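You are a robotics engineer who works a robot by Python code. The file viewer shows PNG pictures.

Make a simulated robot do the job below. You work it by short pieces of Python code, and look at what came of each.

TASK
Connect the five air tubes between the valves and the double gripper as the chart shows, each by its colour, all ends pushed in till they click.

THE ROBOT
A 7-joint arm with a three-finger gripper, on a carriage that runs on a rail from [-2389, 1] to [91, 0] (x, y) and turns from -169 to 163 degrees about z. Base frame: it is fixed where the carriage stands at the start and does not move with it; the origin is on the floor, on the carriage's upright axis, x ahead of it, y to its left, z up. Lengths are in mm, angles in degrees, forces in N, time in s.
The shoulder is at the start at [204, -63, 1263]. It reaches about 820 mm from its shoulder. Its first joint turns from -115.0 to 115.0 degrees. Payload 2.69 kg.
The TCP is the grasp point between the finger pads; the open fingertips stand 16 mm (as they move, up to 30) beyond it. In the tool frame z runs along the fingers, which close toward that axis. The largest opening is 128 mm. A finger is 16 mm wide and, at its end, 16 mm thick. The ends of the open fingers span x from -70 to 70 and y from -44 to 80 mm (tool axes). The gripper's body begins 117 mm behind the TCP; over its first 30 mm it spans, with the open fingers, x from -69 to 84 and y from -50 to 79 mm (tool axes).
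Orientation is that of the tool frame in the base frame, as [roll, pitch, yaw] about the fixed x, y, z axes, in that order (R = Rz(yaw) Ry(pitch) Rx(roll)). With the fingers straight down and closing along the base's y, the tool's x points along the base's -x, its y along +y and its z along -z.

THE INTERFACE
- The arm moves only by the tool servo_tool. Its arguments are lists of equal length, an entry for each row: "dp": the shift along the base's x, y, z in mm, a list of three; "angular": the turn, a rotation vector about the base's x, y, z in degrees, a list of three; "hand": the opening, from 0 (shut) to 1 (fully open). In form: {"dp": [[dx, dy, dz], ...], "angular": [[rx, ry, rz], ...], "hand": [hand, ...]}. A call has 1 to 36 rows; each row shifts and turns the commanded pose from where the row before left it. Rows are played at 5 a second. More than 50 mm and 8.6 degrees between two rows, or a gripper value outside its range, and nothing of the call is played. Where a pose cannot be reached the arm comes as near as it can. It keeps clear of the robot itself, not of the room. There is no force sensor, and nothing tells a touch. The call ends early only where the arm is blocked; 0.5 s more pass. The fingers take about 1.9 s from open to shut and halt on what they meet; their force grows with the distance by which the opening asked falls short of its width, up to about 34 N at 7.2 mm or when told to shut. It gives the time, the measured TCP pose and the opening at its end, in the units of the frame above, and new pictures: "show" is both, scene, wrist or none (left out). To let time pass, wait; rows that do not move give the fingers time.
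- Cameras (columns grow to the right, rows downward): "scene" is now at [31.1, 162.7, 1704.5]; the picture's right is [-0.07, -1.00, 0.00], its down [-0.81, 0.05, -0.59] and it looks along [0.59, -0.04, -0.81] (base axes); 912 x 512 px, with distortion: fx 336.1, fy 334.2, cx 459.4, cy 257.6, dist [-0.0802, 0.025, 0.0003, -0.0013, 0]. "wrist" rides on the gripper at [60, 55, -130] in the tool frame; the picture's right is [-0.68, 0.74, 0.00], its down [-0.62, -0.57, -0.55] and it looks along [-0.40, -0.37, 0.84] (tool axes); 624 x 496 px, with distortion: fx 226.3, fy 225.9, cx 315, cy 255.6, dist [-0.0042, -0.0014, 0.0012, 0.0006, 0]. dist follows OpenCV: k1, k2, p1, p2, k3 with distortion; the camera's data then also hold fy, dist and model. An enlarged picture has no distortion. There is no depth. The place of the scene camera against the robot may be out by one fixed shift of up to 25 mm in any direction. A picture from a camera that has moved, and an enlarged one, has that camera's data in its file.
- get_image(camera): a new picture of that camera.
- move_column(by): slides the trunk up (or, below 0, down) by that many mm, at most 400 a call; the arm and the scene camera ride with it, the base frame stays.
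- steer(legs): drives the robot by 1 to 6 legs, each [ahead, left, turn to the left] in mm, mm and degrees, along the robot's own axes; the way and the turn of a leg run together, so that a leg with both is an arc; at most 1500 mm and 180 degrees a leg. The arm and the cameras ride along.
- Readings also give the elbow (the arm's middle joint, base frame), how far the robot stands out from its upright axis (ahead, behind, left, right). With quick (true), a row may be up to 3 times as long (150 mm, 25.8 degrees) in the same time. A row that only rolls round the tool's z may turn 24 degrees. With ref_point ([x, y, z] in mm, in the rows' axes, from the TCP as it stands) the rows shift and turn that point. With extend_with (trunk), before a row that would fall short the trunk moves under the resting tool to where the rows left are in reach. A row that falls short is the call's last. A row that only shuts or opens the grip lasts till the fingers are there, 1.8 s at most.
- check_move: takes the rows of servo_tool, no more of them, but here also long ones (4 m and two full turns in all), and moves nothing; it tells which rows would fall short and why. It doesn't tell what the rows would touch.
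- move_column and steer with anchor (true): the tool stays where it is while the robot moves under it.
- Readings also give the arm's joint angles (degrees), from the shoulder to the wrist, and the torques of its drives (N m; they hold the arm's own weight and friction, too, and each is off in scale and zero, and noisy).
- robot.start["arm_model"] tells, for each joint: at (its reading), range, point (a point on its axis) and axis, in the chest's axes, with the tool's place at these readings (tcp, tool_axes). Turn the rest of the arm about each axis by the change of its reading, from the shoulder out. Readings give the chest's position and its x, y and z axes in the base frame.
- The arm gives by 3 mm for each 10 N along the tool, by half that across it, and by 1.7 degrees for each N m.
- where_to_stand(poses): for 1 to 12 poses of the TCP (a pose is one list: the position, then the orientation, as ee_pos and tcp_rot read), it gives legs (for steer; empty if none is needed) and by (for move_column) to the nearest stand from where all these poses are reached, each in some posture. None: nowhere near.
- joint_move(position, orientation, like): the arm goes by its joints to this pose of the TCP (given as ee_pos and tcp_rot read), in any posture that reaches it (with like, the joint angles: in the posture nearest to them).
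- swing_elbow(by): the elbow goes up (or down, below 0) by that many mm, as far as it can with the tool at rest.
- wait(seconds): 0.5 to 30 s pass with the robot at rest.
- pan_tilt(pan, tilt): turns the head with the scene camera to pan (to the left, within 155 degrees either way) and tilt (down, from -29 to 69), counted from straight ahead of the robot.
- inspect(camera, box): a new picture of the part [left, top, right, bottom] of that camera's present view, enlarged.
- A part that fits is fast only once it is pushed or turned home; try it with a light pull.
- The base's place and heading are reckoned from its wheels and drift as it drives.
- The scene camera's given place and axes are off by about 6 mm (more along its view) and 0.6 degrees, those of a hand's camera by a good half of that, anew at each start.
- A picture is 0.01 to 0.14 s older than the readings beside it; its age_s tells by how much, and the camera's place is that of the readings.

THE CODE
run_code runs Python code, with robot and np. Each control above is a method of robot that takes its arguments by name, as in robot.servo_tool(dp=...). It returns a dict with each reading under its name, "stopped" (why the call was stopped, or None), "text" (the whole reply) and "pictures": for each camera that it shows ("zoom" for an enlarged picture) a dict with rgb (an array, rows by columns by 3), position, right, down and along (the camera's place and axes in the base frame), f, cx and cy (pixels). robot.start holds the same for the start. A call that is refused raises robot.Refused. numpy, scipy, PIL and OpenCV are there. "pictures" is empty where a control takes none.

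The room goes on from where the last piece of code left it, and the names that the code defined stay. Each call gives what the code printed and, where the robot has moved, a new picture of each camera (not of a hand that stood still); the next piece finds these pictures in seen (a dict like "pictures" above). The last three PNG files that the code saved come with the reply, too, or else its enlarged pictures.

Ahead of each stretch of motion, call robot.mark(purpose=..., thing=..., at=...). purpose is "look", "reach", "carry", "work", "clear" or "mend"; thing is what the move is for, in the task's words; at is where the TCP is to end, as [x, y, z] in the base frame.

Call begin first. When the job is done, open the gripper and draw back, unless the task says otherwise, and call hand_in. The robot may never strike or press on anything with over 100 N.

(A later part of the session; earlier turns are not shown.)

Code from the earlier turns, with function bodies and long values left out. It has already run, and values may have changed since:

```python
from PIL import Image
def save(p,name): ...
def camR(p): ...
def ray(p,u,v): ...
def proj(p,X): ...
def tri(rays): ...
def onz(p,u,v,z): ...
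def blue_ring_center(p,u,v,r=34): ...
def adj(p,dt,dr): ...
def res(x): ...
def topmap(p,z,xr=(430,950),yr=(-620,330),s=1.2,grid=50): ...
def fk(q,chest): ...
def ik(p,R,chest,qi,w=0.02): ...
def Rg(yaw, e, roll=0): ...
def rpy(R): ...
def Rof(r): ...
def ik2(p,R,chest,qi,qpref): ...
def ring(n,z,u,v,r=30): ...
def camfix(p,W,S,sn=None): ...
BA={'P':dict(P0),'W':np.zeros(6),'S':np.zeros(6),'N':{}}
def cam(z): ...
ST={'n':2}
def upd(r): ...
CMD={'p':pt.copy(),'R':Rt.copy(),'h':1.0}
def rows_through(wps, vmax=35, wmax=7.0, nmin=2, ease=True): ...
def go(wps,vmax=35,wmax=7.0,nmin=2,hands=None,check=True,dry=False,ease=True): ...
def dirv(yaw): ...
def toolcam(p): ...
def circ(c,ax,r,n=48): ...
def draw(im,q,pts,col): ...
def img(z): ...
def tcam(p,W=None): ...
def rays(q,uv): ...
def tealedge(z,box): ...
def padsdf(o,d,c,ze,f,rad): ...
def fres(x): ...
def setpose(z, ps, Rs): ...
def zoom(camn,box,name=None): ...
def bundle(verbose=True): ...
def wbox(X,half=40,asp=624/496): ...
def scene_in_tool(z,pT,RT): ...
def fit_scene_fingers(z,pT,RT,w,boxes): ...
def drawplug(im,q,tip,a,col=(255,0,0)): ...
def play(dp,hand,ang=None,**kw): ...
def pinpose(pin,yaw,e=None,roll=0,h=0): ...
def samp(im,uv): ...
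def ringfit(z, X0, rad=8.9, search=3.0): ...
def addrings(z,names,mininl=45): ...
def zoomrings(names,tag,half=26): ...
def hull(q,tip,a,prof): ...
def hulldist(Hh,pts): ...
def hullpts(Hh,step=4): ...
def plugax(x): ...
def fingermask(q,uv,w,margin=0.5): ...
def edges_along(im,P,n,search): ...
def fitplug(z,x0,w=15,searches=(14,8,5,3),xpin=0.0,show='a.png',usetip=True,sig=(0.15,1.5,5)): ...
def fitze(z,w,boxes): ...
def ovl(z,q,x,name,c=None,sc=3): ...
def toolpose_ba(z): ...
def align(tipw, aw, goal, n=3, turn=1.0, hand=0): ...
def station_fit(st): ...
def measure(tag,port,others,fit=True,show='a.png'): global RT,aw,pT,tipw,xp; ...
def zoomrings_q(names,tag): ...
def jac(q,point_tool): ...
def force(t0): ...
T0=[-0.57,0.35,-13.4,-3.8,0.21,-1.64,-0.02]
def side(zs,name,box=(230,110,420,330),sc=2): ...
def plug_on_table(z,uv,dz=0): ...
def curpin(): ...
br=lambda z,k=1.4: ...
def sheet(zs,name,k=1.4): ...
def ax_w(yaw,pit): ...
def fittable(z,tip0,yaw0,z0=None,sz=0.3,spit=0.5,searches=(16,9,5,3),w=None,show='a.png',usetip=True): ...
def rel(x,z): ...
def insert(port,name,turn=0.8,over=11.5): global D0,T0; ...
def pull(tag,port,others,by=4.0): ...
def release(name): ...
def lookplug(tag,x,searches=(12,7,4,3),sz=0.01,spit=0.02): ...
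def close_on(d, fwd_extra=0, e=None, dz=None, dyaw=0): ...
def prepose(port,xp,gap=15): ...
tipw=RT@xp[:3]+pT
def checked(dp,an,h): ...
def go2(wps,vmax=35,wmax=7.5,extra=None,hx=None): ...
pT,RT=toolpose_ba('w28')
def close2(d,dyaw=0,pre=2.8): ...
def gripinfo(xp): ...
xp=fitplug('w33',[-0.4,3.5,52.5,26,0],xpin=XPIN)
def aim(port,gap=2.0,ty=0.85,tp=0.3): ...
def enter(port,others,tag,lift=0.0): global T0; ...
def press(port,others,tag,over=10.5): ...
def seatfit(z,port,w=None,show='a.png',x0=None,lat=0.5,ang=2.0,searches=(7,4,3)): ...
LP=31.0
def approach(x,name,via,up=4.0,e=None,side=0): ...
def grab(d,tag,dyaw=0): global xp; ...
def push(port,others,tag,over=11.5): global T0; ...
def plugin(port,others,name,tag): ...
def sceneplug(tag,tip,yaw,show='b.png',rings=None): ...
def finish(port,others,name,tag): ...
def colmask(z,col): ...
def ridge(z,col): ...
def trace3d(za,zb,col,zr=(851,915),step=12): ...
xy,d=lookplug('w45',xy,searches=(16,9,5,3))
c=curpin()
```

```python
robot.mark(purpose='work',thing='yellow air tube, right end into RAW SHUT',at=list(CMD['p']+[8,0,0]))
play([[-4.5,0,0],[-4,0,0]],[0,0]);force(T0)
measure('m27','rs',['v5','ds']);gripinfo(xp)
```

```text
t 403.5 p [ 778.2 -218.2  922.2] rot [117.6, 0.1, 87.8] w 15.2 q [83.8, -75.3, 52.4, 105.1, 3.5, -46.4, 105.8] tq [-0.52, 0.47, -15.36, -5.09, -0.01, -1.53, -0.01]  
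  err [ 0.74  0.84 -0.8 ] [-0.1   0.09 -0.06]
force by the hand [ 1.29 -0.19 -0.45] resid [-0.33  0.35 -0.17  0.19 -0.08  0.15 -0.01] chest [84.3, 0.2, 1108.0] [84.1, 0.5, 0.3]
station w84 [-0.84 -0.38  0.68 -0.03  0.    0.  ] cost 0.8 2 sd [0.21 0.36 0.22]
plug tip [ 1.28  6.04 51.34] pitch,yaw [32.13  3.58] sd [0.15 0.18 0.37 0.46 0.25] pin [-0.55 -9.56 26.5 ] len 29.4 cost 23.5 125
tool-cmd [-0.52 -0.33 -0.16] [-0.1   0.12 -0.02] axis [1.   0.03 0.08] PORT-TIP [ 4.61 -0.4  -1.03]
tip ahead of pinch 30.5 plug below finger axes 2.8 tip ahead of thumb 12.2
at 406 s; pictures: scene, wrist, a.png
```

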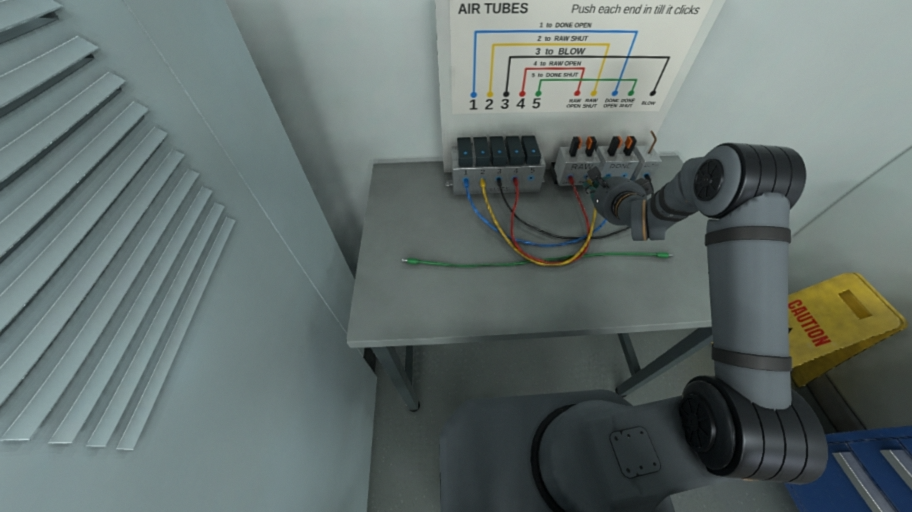

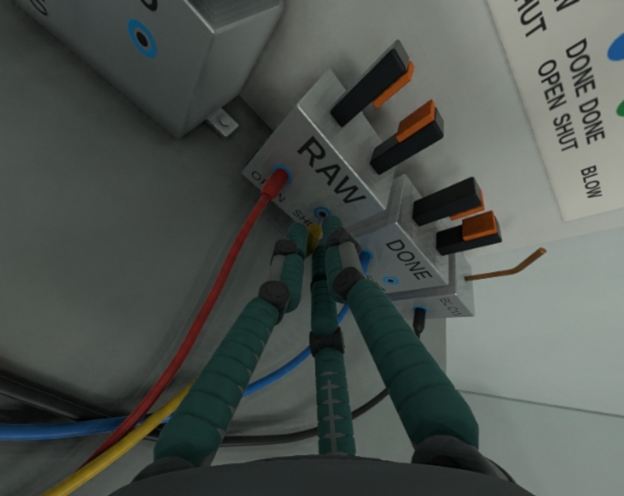

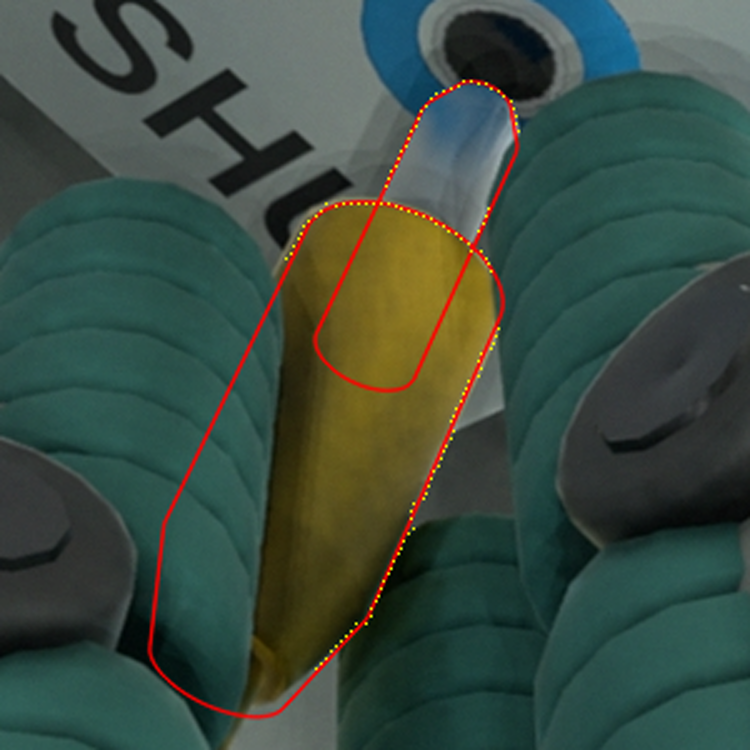

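```python
import inspect as _i
measure('m28','rs',['v5','ds'])
gripinfo(xp);print(xp,CMD['p'],ST['p'],ST['r']['gripper_width'])
side(['m28'],'b.png',box=(230,110,420,420))
r=robot.get_image(camera='wrist');Image.fromarray(r['pictures']['wrist']['rgb']).resize((1248,992)).save('c.png')
```

```text
station w84 [-0.84 -0.38  0.68 -0.03  0.    0.  ] cost 0.8 4 sd [0.2  0.36 0.21]
plug tip [ 1.27  6.07 51.31] pitch,yaw [32.17  3.53] sd [0.15 0.18 0.38 0.46 0.25] pin [-0.55 -9.54 26.5 ] len 29.4 cost 23.3 125
tool-cmd [-0.52 -0.33 -0.16] [-0.1   0.12 -0.02] axis [1.   0.02 0.08] PORT-TIP [ 4.61 -0.38 -1.07]
tip ahead of pinch 30.5 plug below finger axes 2.8 tip ahead of thumb 12.1
[ 1.27  6.07 51.31 32.17  3.53] [ 777.46 -219.04  923.  ] [ 778.2 -218.2  922.2] 15.2
at 412 s; pictures: a.png, b.png, c.png
```

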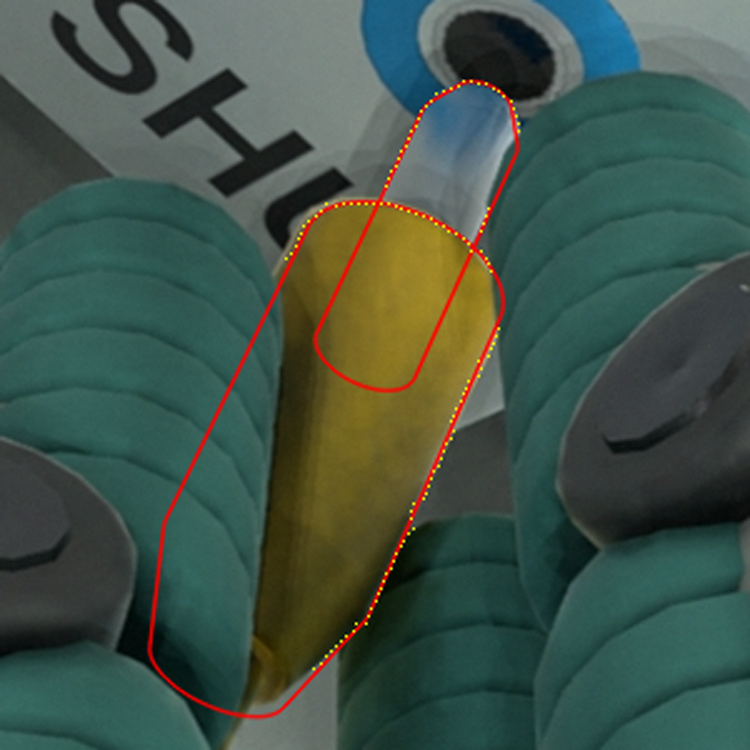

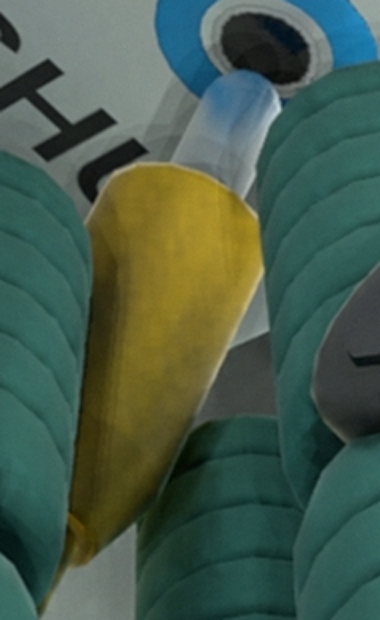

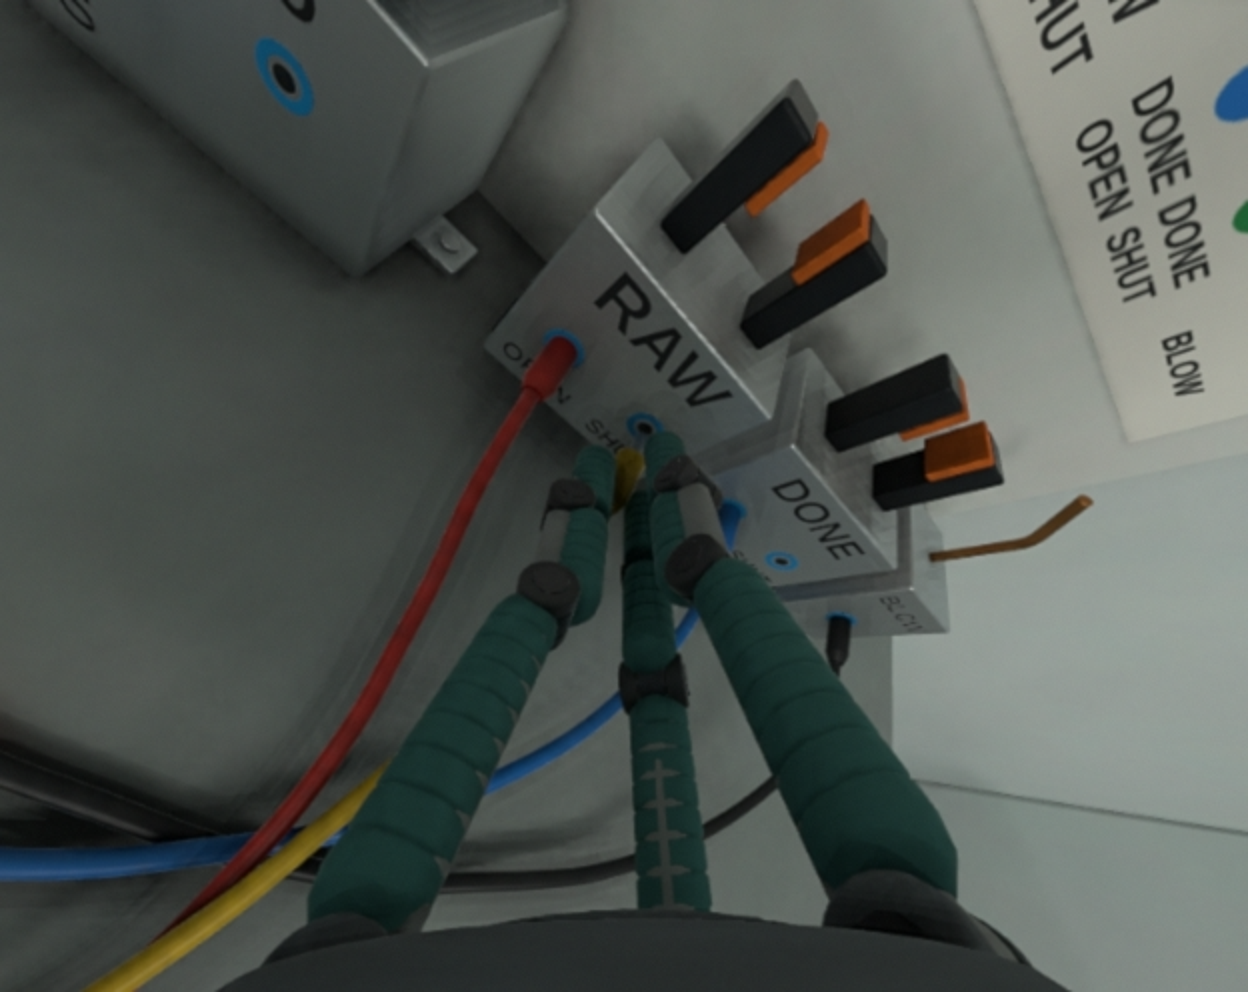

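```python
robot.mark(purpose='mend',thing='yellow tube',at=list(CMD['p']+[20,0,1]))
F=enter('rs',['v5','ds'],'m29',lift=2.0)
x=seatfit('m29','rs',w=15,searches=(7,4,3),show='b.png',x0=np.r_[BA['P']['rs']+[6,0,0],0,0])
side(['m28','m29'],'a.png',box=(230,110,420,420))
print('pinch rel hole',RT@np.array([-0.55,-9.54,26.5])+pT-BA['P']['rs'])
```

```text
t 413.6 p [ 788.4 -219.1  923.8] rot [118.0, 0.0, 87.9] w 15.2 q [81.9, -73.5, 52.7, 102.9, 2.4, -44.0, 105.6] tq [-0.51, 0.3, -16.45, -7.19, 0.32, -2.39, -0.05]  
  err [-2.17  0.32 -0.14] [0.02 0.49 0.04]
force by the hand [ 4.66 -0.93  0.52] resid [ 0.42 -0.47  0.22 -0.23  0.15 -0.2  -0.04] chest [84.0, 0.2, 1107.9] [84.1, 0.5, 0.3]
station w85 [ 0.12  0.15  0.32  0.01 -0.01 -0.  ] cost 0.1 2 sd [0.21 0.36 0.21]
tool-cmd [-2.83  0.18 -0.42] [0.02 0.43 0.06] axis [1.   0.03 0.07] PORT-TIP [-6.09 -0.61 -1.47]
m29 rs tip-port [ 6.6   0.23 -0.1 ] yaw,pit [-0.08  0.09] cost 6.9 123
pinch rel hole [-23.19  -0.15  -0.69]
at 416 s; pictures: scene, wrist, b.png, a.png
```

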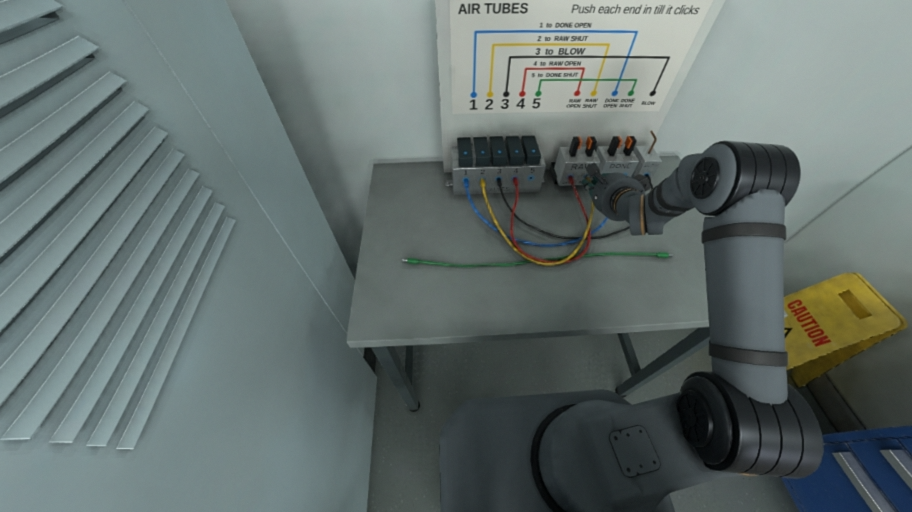

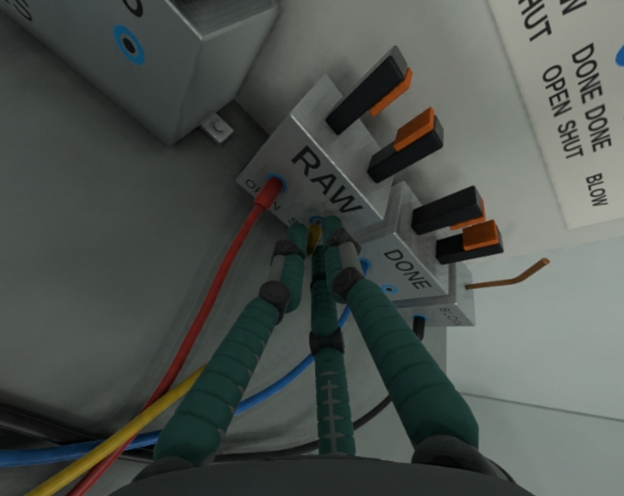

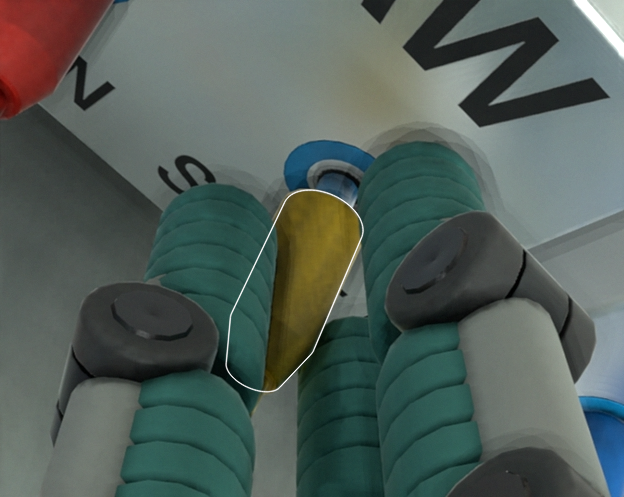

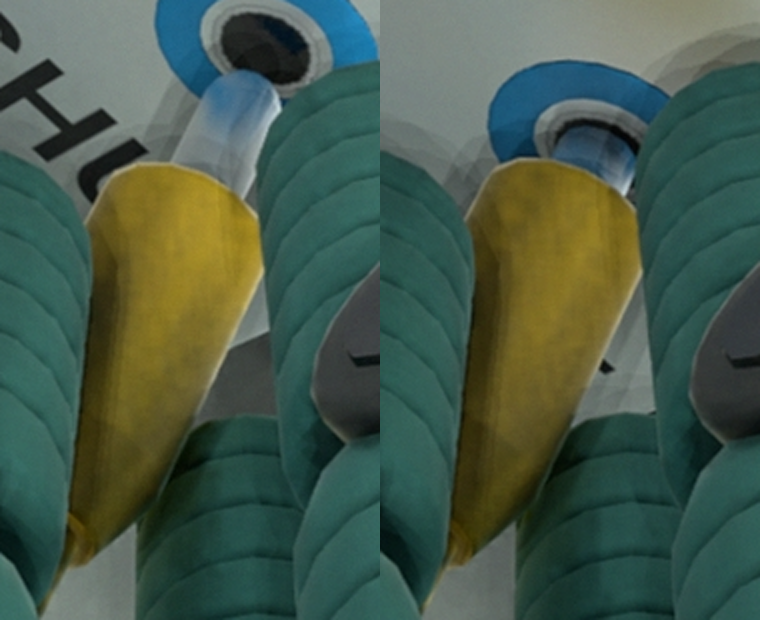

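```python
robot.mark(purpose='work',thing='yellow tube',at=list(CMD['p']+[16,0,2]))
play([[4,0,0.7],[4,0,0.5],[4,0,0.5],[3,0,0.3]],[0]*4);force(T0)
measure('m30','rs',['v5','ds'],fit=None)
x=seatfit('m30','rs',w=15,searches=(7,4,3),show='b.png',x0=np.r_[BA['P']['rs']+[(tipw-BA['P']['rs'])[0],0,0],0,0])
side(['m29','m30'],'a.png',box=(230,110,420,420))
print('pinch rel hole',RT@np.array([-0.55,-9.54,26.5])+pT-BA['P']['rs'])
```

```text
t 417.8 p [ 795.8 -218.3  926.1] rot [118.4, -0.2, 88.1] w 15.8 q [80.3, -71.7, 53.0, 101.1, 0.8, -41.6, 106.0] tq [-2.36, 0.99, -19.19, -12.23, 0.76, -3.87, -0.03]  
  err [-9.77  1.12  0.16] [0.23 0.88 0.24]
force by the hand [19.96 -3.38 -0.29] resid [ 0.29 -0.35  0.12 -0.19  0.14 -0.   -0.01] chest [83.1, 1.5, 1106.9] [84.0, 0.5, 0.3]
station w86 [ 0.15 -0.26 -0.04 -0.   -0.   -0.01] cost 0.1 1 sd [0.64 0.51 0.7 ]
tool-cmd [-10.77   0.1    0.06] [0.2  0.92 0.14] axis [1.   0.03 0.07] PORT-TIP [-13.    -0.66  -3.55]
m30 rs tip-port [14.25  0.17 -0.11] yaw,pit [ 1.47 -1.05] cost 10.7 129
pinch rel hole [-16.3   -0.13   1.63]
at 420 s; pictures: scene, wrist, b.png, a.png
```

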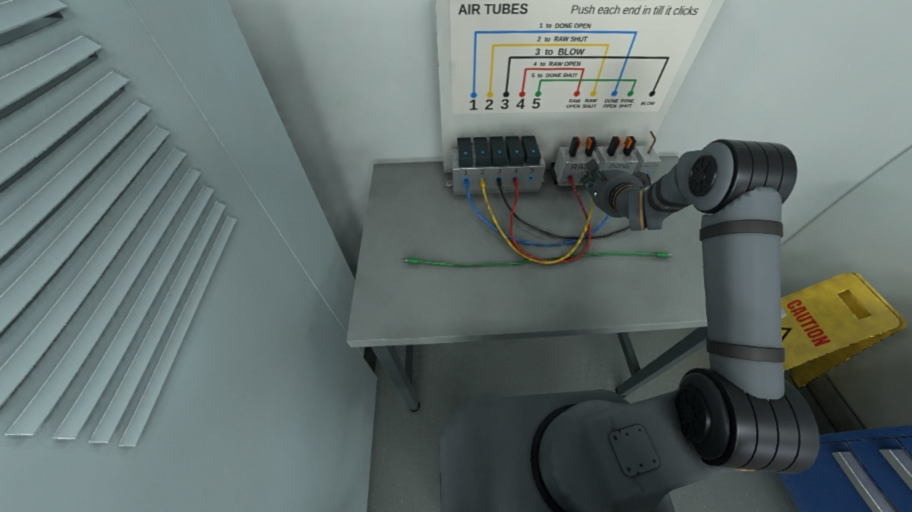

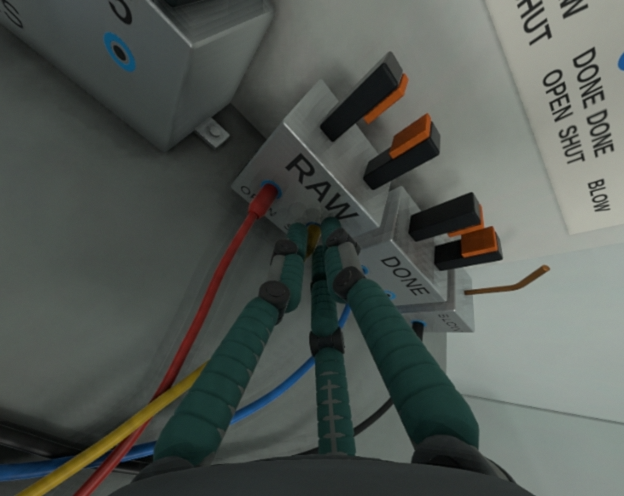

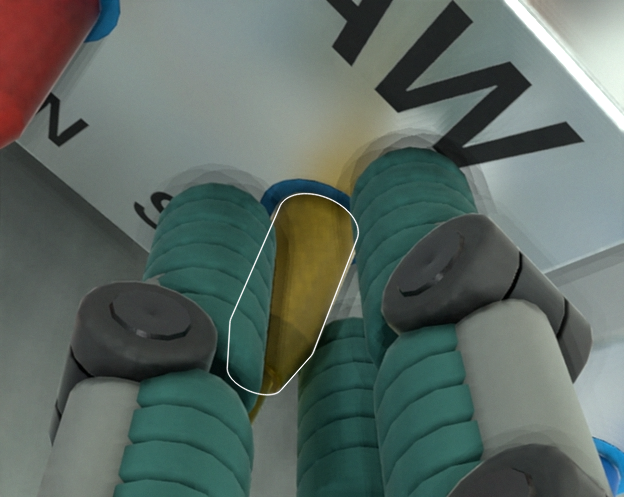

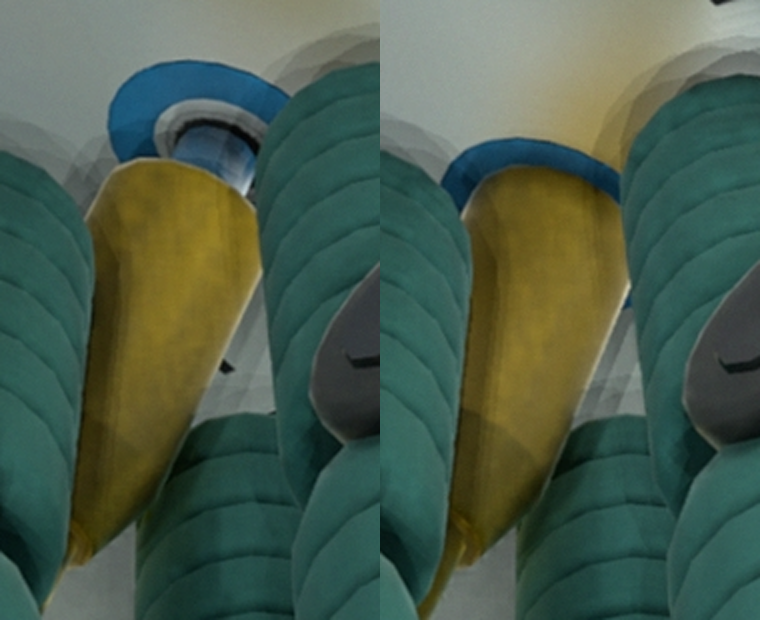

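```python
play([[3.5,0,-0.7]],[0]);force(T0)
measure('m31','rs',['v5','ds'],fit=None)
x=seatfit('m31','rs',w=15,searches=(5,3,3),show=None)
back=-(CMD['p'][0]-pT[0])-5.5
play([[back*0.45,0,-0.3],[back*0.35,0,-0.3],[back*0.2,0,0]],[0]*3);force(T0)
measure('m32','rs',['v5','ds'],fit=None)
x=seatfit('m32','rs',w=15,searches=(5,3,3),show='b.png')
side(['m30','m31','m32'],'a.png',box=(230,110,420,420))
```

```text
t 422.6 p [ 795.8 -218.3  926.2] rot [118.4, -0.2, 88.1] w 15.8 q [80.0, -71.4, 53.2, 100.8, 0.7, -41.3, 105.9] tq [-3.2, 1.15, -18.95, -13.95, 0.81, -4.22, 0.03]  
  err [-13.27   1.12   0.96] [0.23 0.88 0.24]
force by the hand [27.82 -4.55 -3.11] resid [ 0.39 -0.42  0.17 -0.26  0.01 -0.02  0.06] chest [80.7, 1.3, 1107.5] [84.0, 0.5, 0.3]
station w87 [ 0.11 -0.26 -0.07 -0.   -0.   -0.  ] cost 0.0 1 sd [0.64 0.51 0.7 ]
tool-cmd [-14.23   0.1    0.81] [0.19 0.94 0.15] axis [1.   0.03 0.06] PORT-TIP [-13.02  -0.66  -3.57]
m31 rs tip-port [13.86  0.17 -0.05] yaw,pit [ 1.22 -0.7 ] cost 13.2 132
t 426.6 p [ 795.1 -218.4  924.4] rot [117.3, 0.1, 88.0] w 15.8 q [81.5, -73.1, 53.1, 102.3, 2.6, -44.7, 105.7] tq [2.37, 0.44, -14.48, -2.02, 0.18, -0.81, 0.03]  
  err [ 5.76  1.02 -0.24] [-0.11 -0.21  0.14]
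force by the hand [-13.07   0.61   2.98] resid [ 0.41 -0.49  0.21 -0.22  0.26 -0.2   0.04] chest [86.9, 0.8, 1107.3] [88.1, 1.6, 0.1]
station w88 [ 0.   -0.23 -0.15 -0.    0.   -0.  ] cost 0.0 1 sd [0.65 0.51 0.69]
tool-cmd [4.87 0.35 0.28] [-0.13 -0.28  0.19] axis [1.   0.03 0.09] PORT-TIP [-12.79  -0.84  -3.48]
m32 rs tip-port [14.02  0.02  0.03] yaw,pit [ 0.71 -0.35] cost 10.1 126
at 429 s; pictures: scene, wrist, b.png, a.png
```

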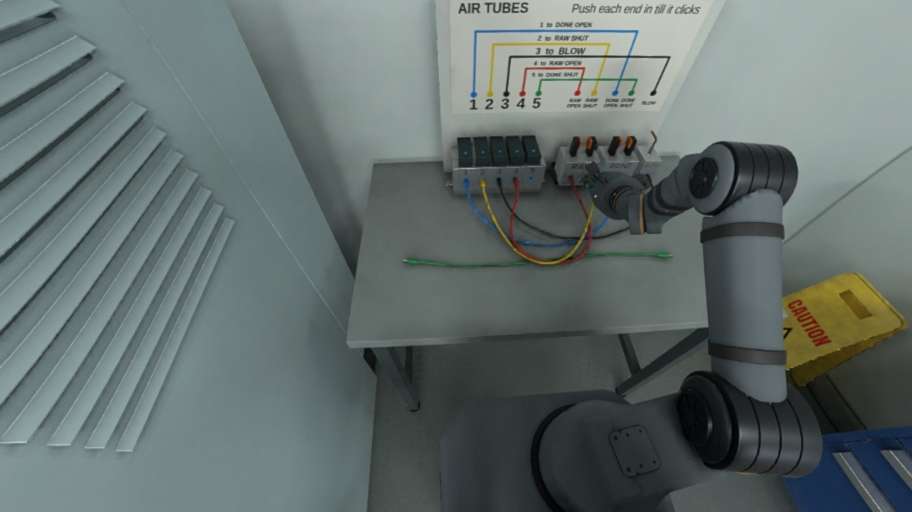

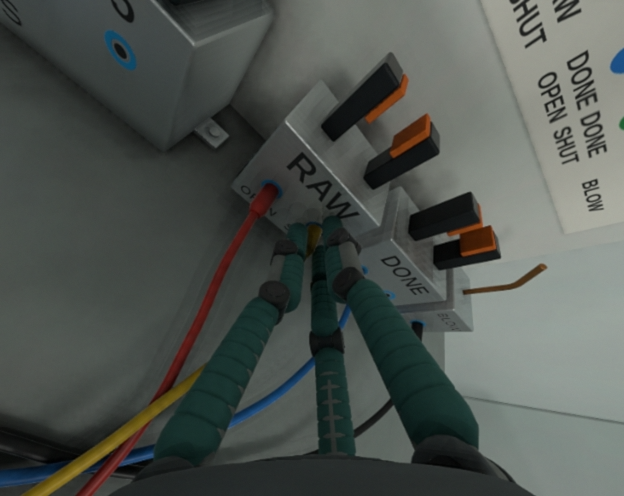

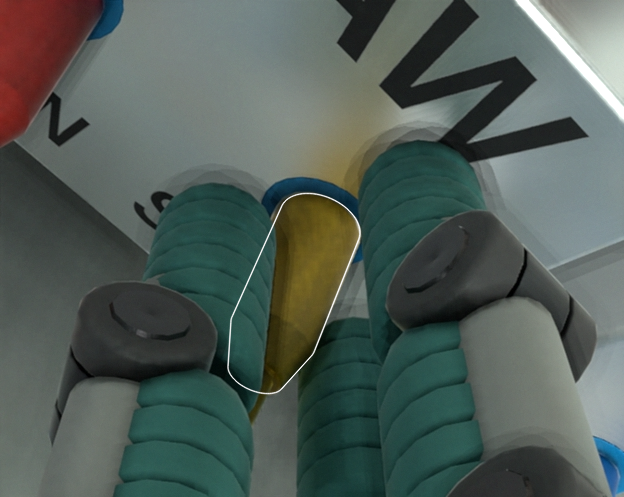

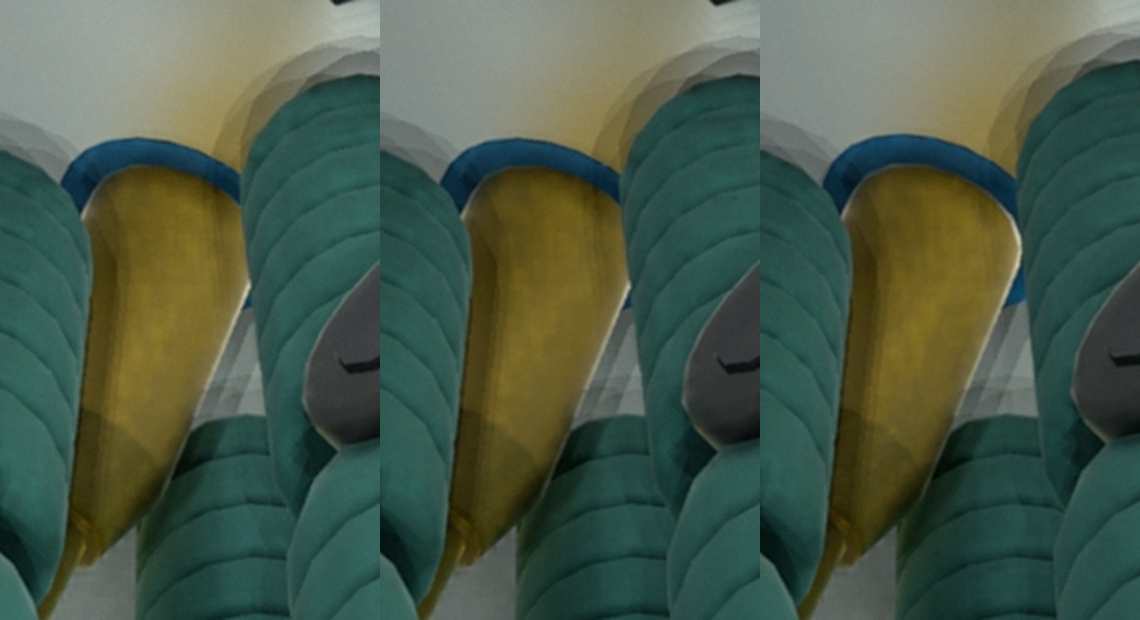

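```python
xg=sceneplug('s45',[580,-388],-95)
print(xg)
zoom('scene',[370,150,770,330],'s46');Image.fromarray(topmap(cam('s46'),855)).save('map.png')
```

```text
s45 tip [ 578.95 -387.55  856.47] yaw,pit [-96.5   0. ] cost 18.8 145
[ 578.95 -387.55  856.47  -96.5     0.  ]
at 433 s; pictures: b.png, map.png
```

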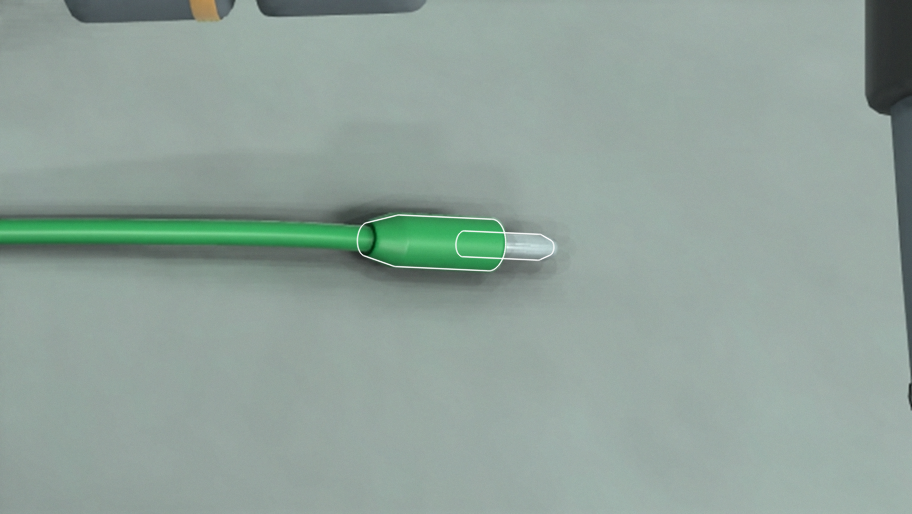

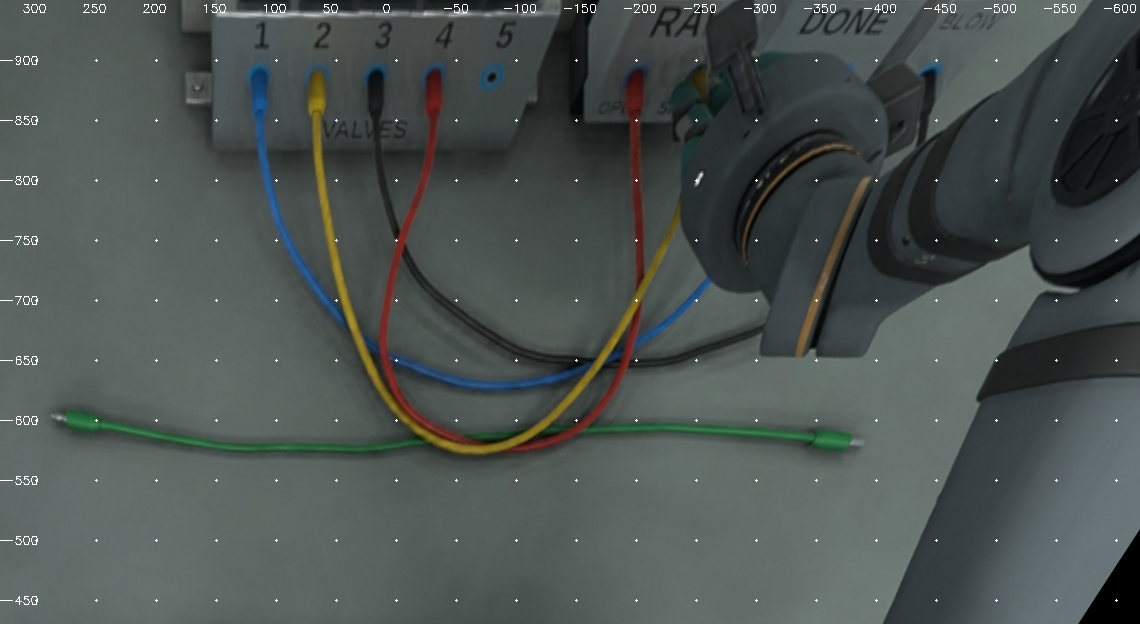

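```python
c0=curpin()
print(c0)
pin=xg[:3]-LP*ax_w(*xg[3:]);print(pin)
release('yellow tube')
approach(xg,'green tube',via=[(curpin()+[-24,0,34],0),([690,-275,958],-35),([612,-325,925],-80)],up=4)
xg2,d=lookplug('w47x',xg)
print(xg2,d)
```

```text
[ 806.93 -220.08  904.31]
[ 582.46 -356.75  856.47]
t 433.9 p [ 790.  -219.4  924.7] rot [117.3, 0.1, 87.8] w 24.5 q [82.0, -73.6, 53.0, 103.0, 3.3, -45.2, 105.5] tq [-0.52, 0.43, -15.43, -5.04, 0.01, -1.49, 0.0]  
  err [0.66 0.02 0.06] [-0.11 -0.21 -0.06]
t 437.8 p [ 584.  -338.4  879.2] rot [114.2, 0.0, -6.7] w 24.5 q [62.9, -70.7, 64.9, 91.4, 138.5, -87.5, 91.7] tq [0.25, -0.42, -14.3, -2.27, -0.91, -1.59, -0.04]  
  err [-0.59 -0.34 -0.49] [ 0.2  -0.02 -0.2 ]
w47x tip [ 580.75 -386.15  856.47] yaw,pit [-96.59   0.  ] cost 10.0 132
pinch point from hand pin: fwd -1.8 left 2.1 up -3.6 dyaw 0.0 tool-cmd [-0.44 -0.23 -0.39]
[ 580.75 -386.15  856.47  -96.59    0.  ] [ 2.3   1.59 -3.58]
at 438 s; pictures: scene, wrist, a.png
```

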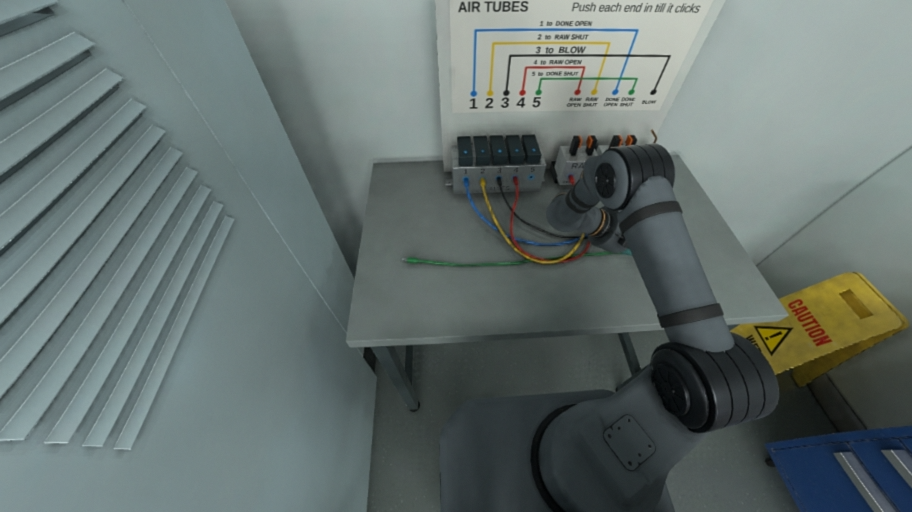

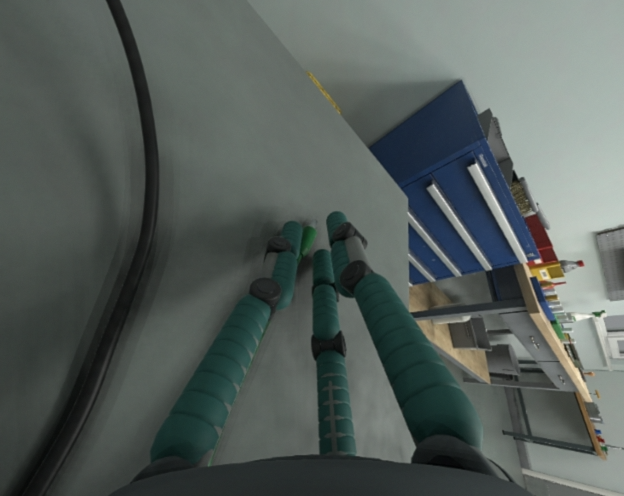

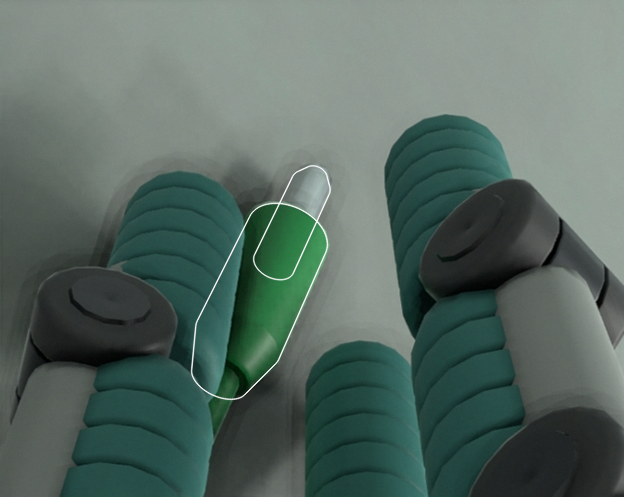

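```python
grab(d,'w48x',0)
```

```text
t 443.7 p [ 586.4 -337.   875.5] rot [113.6, 0.0, -6.5] w 14.8 q [62.1, -70.1, 66.2, 90.6, 138.6, -88.0, 92.3] tq [-0.48, -0.09, -12.74, -2.33, -0.38, -0.34, 0.01]  
  err [-0.49 -0.53  2.19] [-0.4   0.05  0.  ]
plug tip [-0.2   3.2  54.18] pitch,yaw [24.98  0.69] sd [0.16 0.19 0.39 0.47 0.25] pin [-0.57 -9.69 26.5 ] len 30.5 cost 11.1 118
tip ahead of pinch 31.9 plug below finger axes 2.8 tip ahead of thumb 16.8
at 445 s; pictures: scene, wrist, b.png
```

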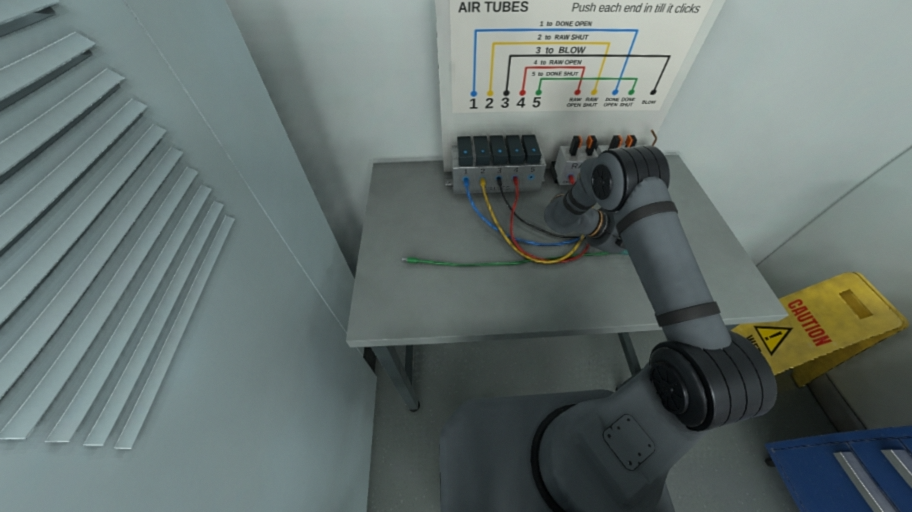

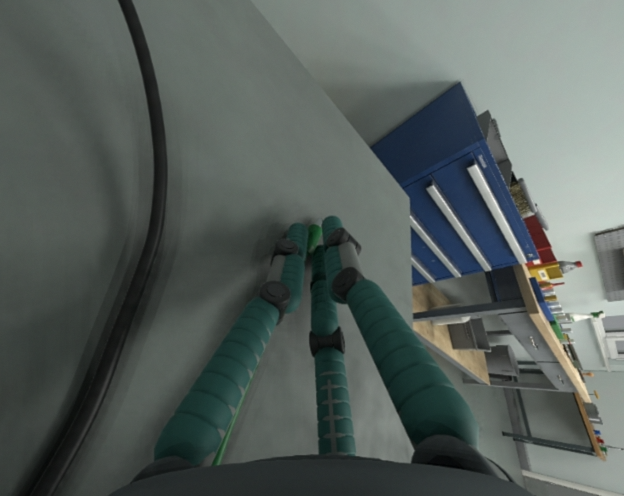

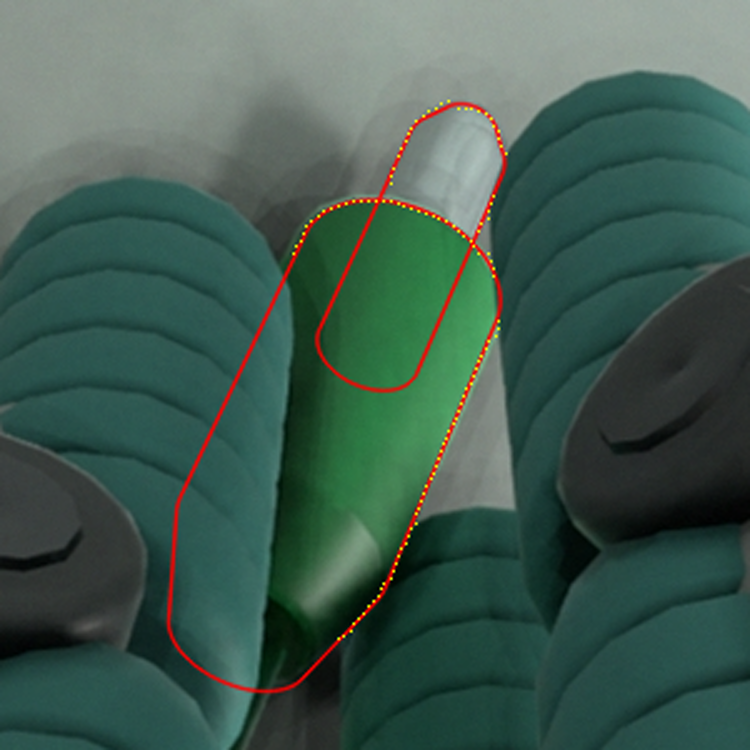

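```python
pp=prepose('ds',xp,10)
robot.mark(purpose='carry',thing='green tube',at=list(pp[0]))
c=curpin()
go2([pinpose(c+[0,0,28],-93),pinpose([592,-365,928],-62),pinpose([660,-352,948],-22),pinpose([750,-333,922],-2),pp],vmax=35)
measure('m33','ds',['ds','v5']);gripinfo(xp)
zoom('scene',[370,150,770,330],'s47');Image.fromarray(topmap(cam('s47'),855)).save('map.png')
```

```text
t 449.4 p [ 769.2 -329.3  923.5] rot [114.9, 0.2, 89.9] w 14.8 q [82.3, -55.8, 56.1, 98.9, -22.3, -50.7, 118.9] tq [-0.4, 0.37, -15.37, -5.36, 0.43, -1.47, -0.03]  
  err [-0.24  0.85  0.18] [-0.2  -0.08 -0.1 ]
station w92 [-0.21  0.48 -0.52  0.01  0.01  0.01] cost 0.3 1 sd [0.77 0.42 0.64]
plug tip [-0.11  4.22 53.6 ] pitch,yaw [27.39  0.88] sd [0.16 0.19 0.38 0.46 0.24] pin [-0.58 -9.82 26.5 ] len 30.5 cost 14.2 115
tool-cmd [-1.01  0.86 -0.83] [-0.19 -0.13 -0.13] axis [1.   0.01 0.04] PORT-TIP [11.07 -0.77 -0.46]
tip ahead of pinch 31.7 plug below finger axes 3.0 tip ahead of thumb 15.6
at 453 s; pictures: scene, wrist, a.png, map.png
```

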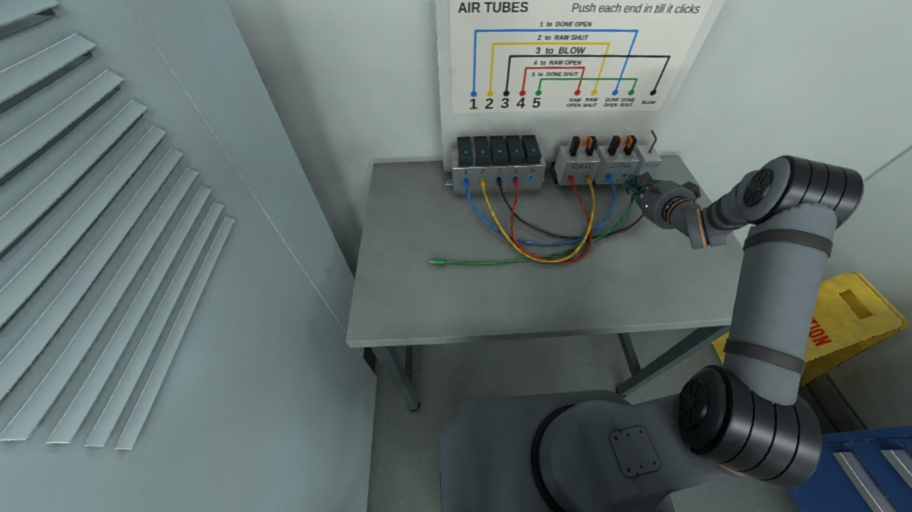

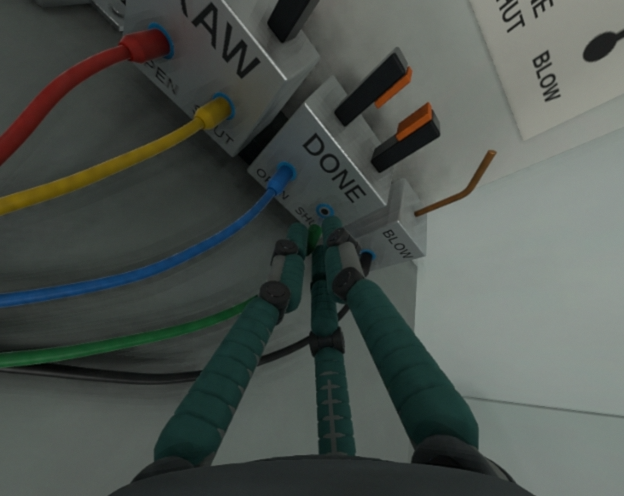

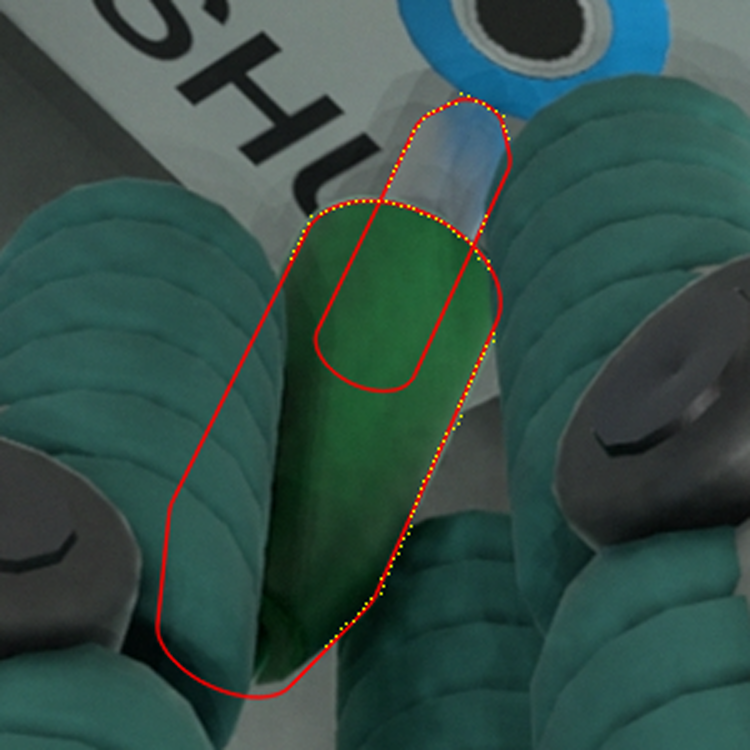

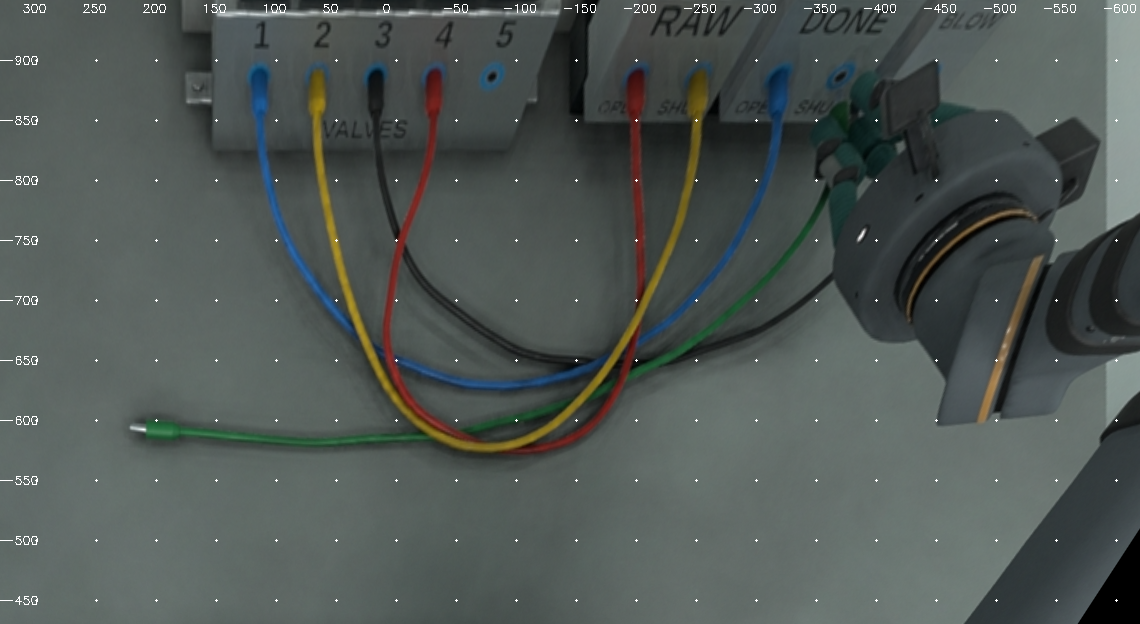

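```python
robot.mark(purpose='work',thing='green tube',at=list(CMD['p']+BA['P']['ds']-tipw+[13,0,0]))
aim('ds',gap=2.5,ty=0.5,tp=0)
measure('m34','ds',['ds','v5']);gripinfo(xp)
side(['m33','m34'],'b.png',box=(230,60,420,420))
```

```text
t 454.1 p [ 778.2 -330.2  922.5] rot [114.8, 0.1, 89.5] w 15.3 q [80.9, -54.8, 56.8, 97.0, -22.3, -49.4, 119.2] tq [-0.07, -0.27, -16.14, -4.72, 0.36, -1.46, -0.04]  
  err [ 0.19  0.39 -0.37] [-0.1  -0.18 -0.12]
station w93 [-0.24 -0.29 -0.13 -0.    0.01 -0.01] cost 0.1 1 sd [0.75 0.42 0.66]
plug tip [-0.16  4.09 53.65] pitch,yaw [27.05  0.77] sd [0.16 0.18 0.39 0.44 0.23] pin [-0.57 -9.77 26.5 ] len 30.5 cost 12.6 118
tool-cmd [-0.16 -0.4  -0.94] [-0.07 -0.18 -0.14] axis [1.   0.   0.04] PORT-TIP [1.64 1.27 0.2 ]
tip ahead of pinch 31.8 plug below finger axes 2.8 tip ahead of thumb 15.6
at 456 s; pictures: scene, wrist, a.png, b.png
```

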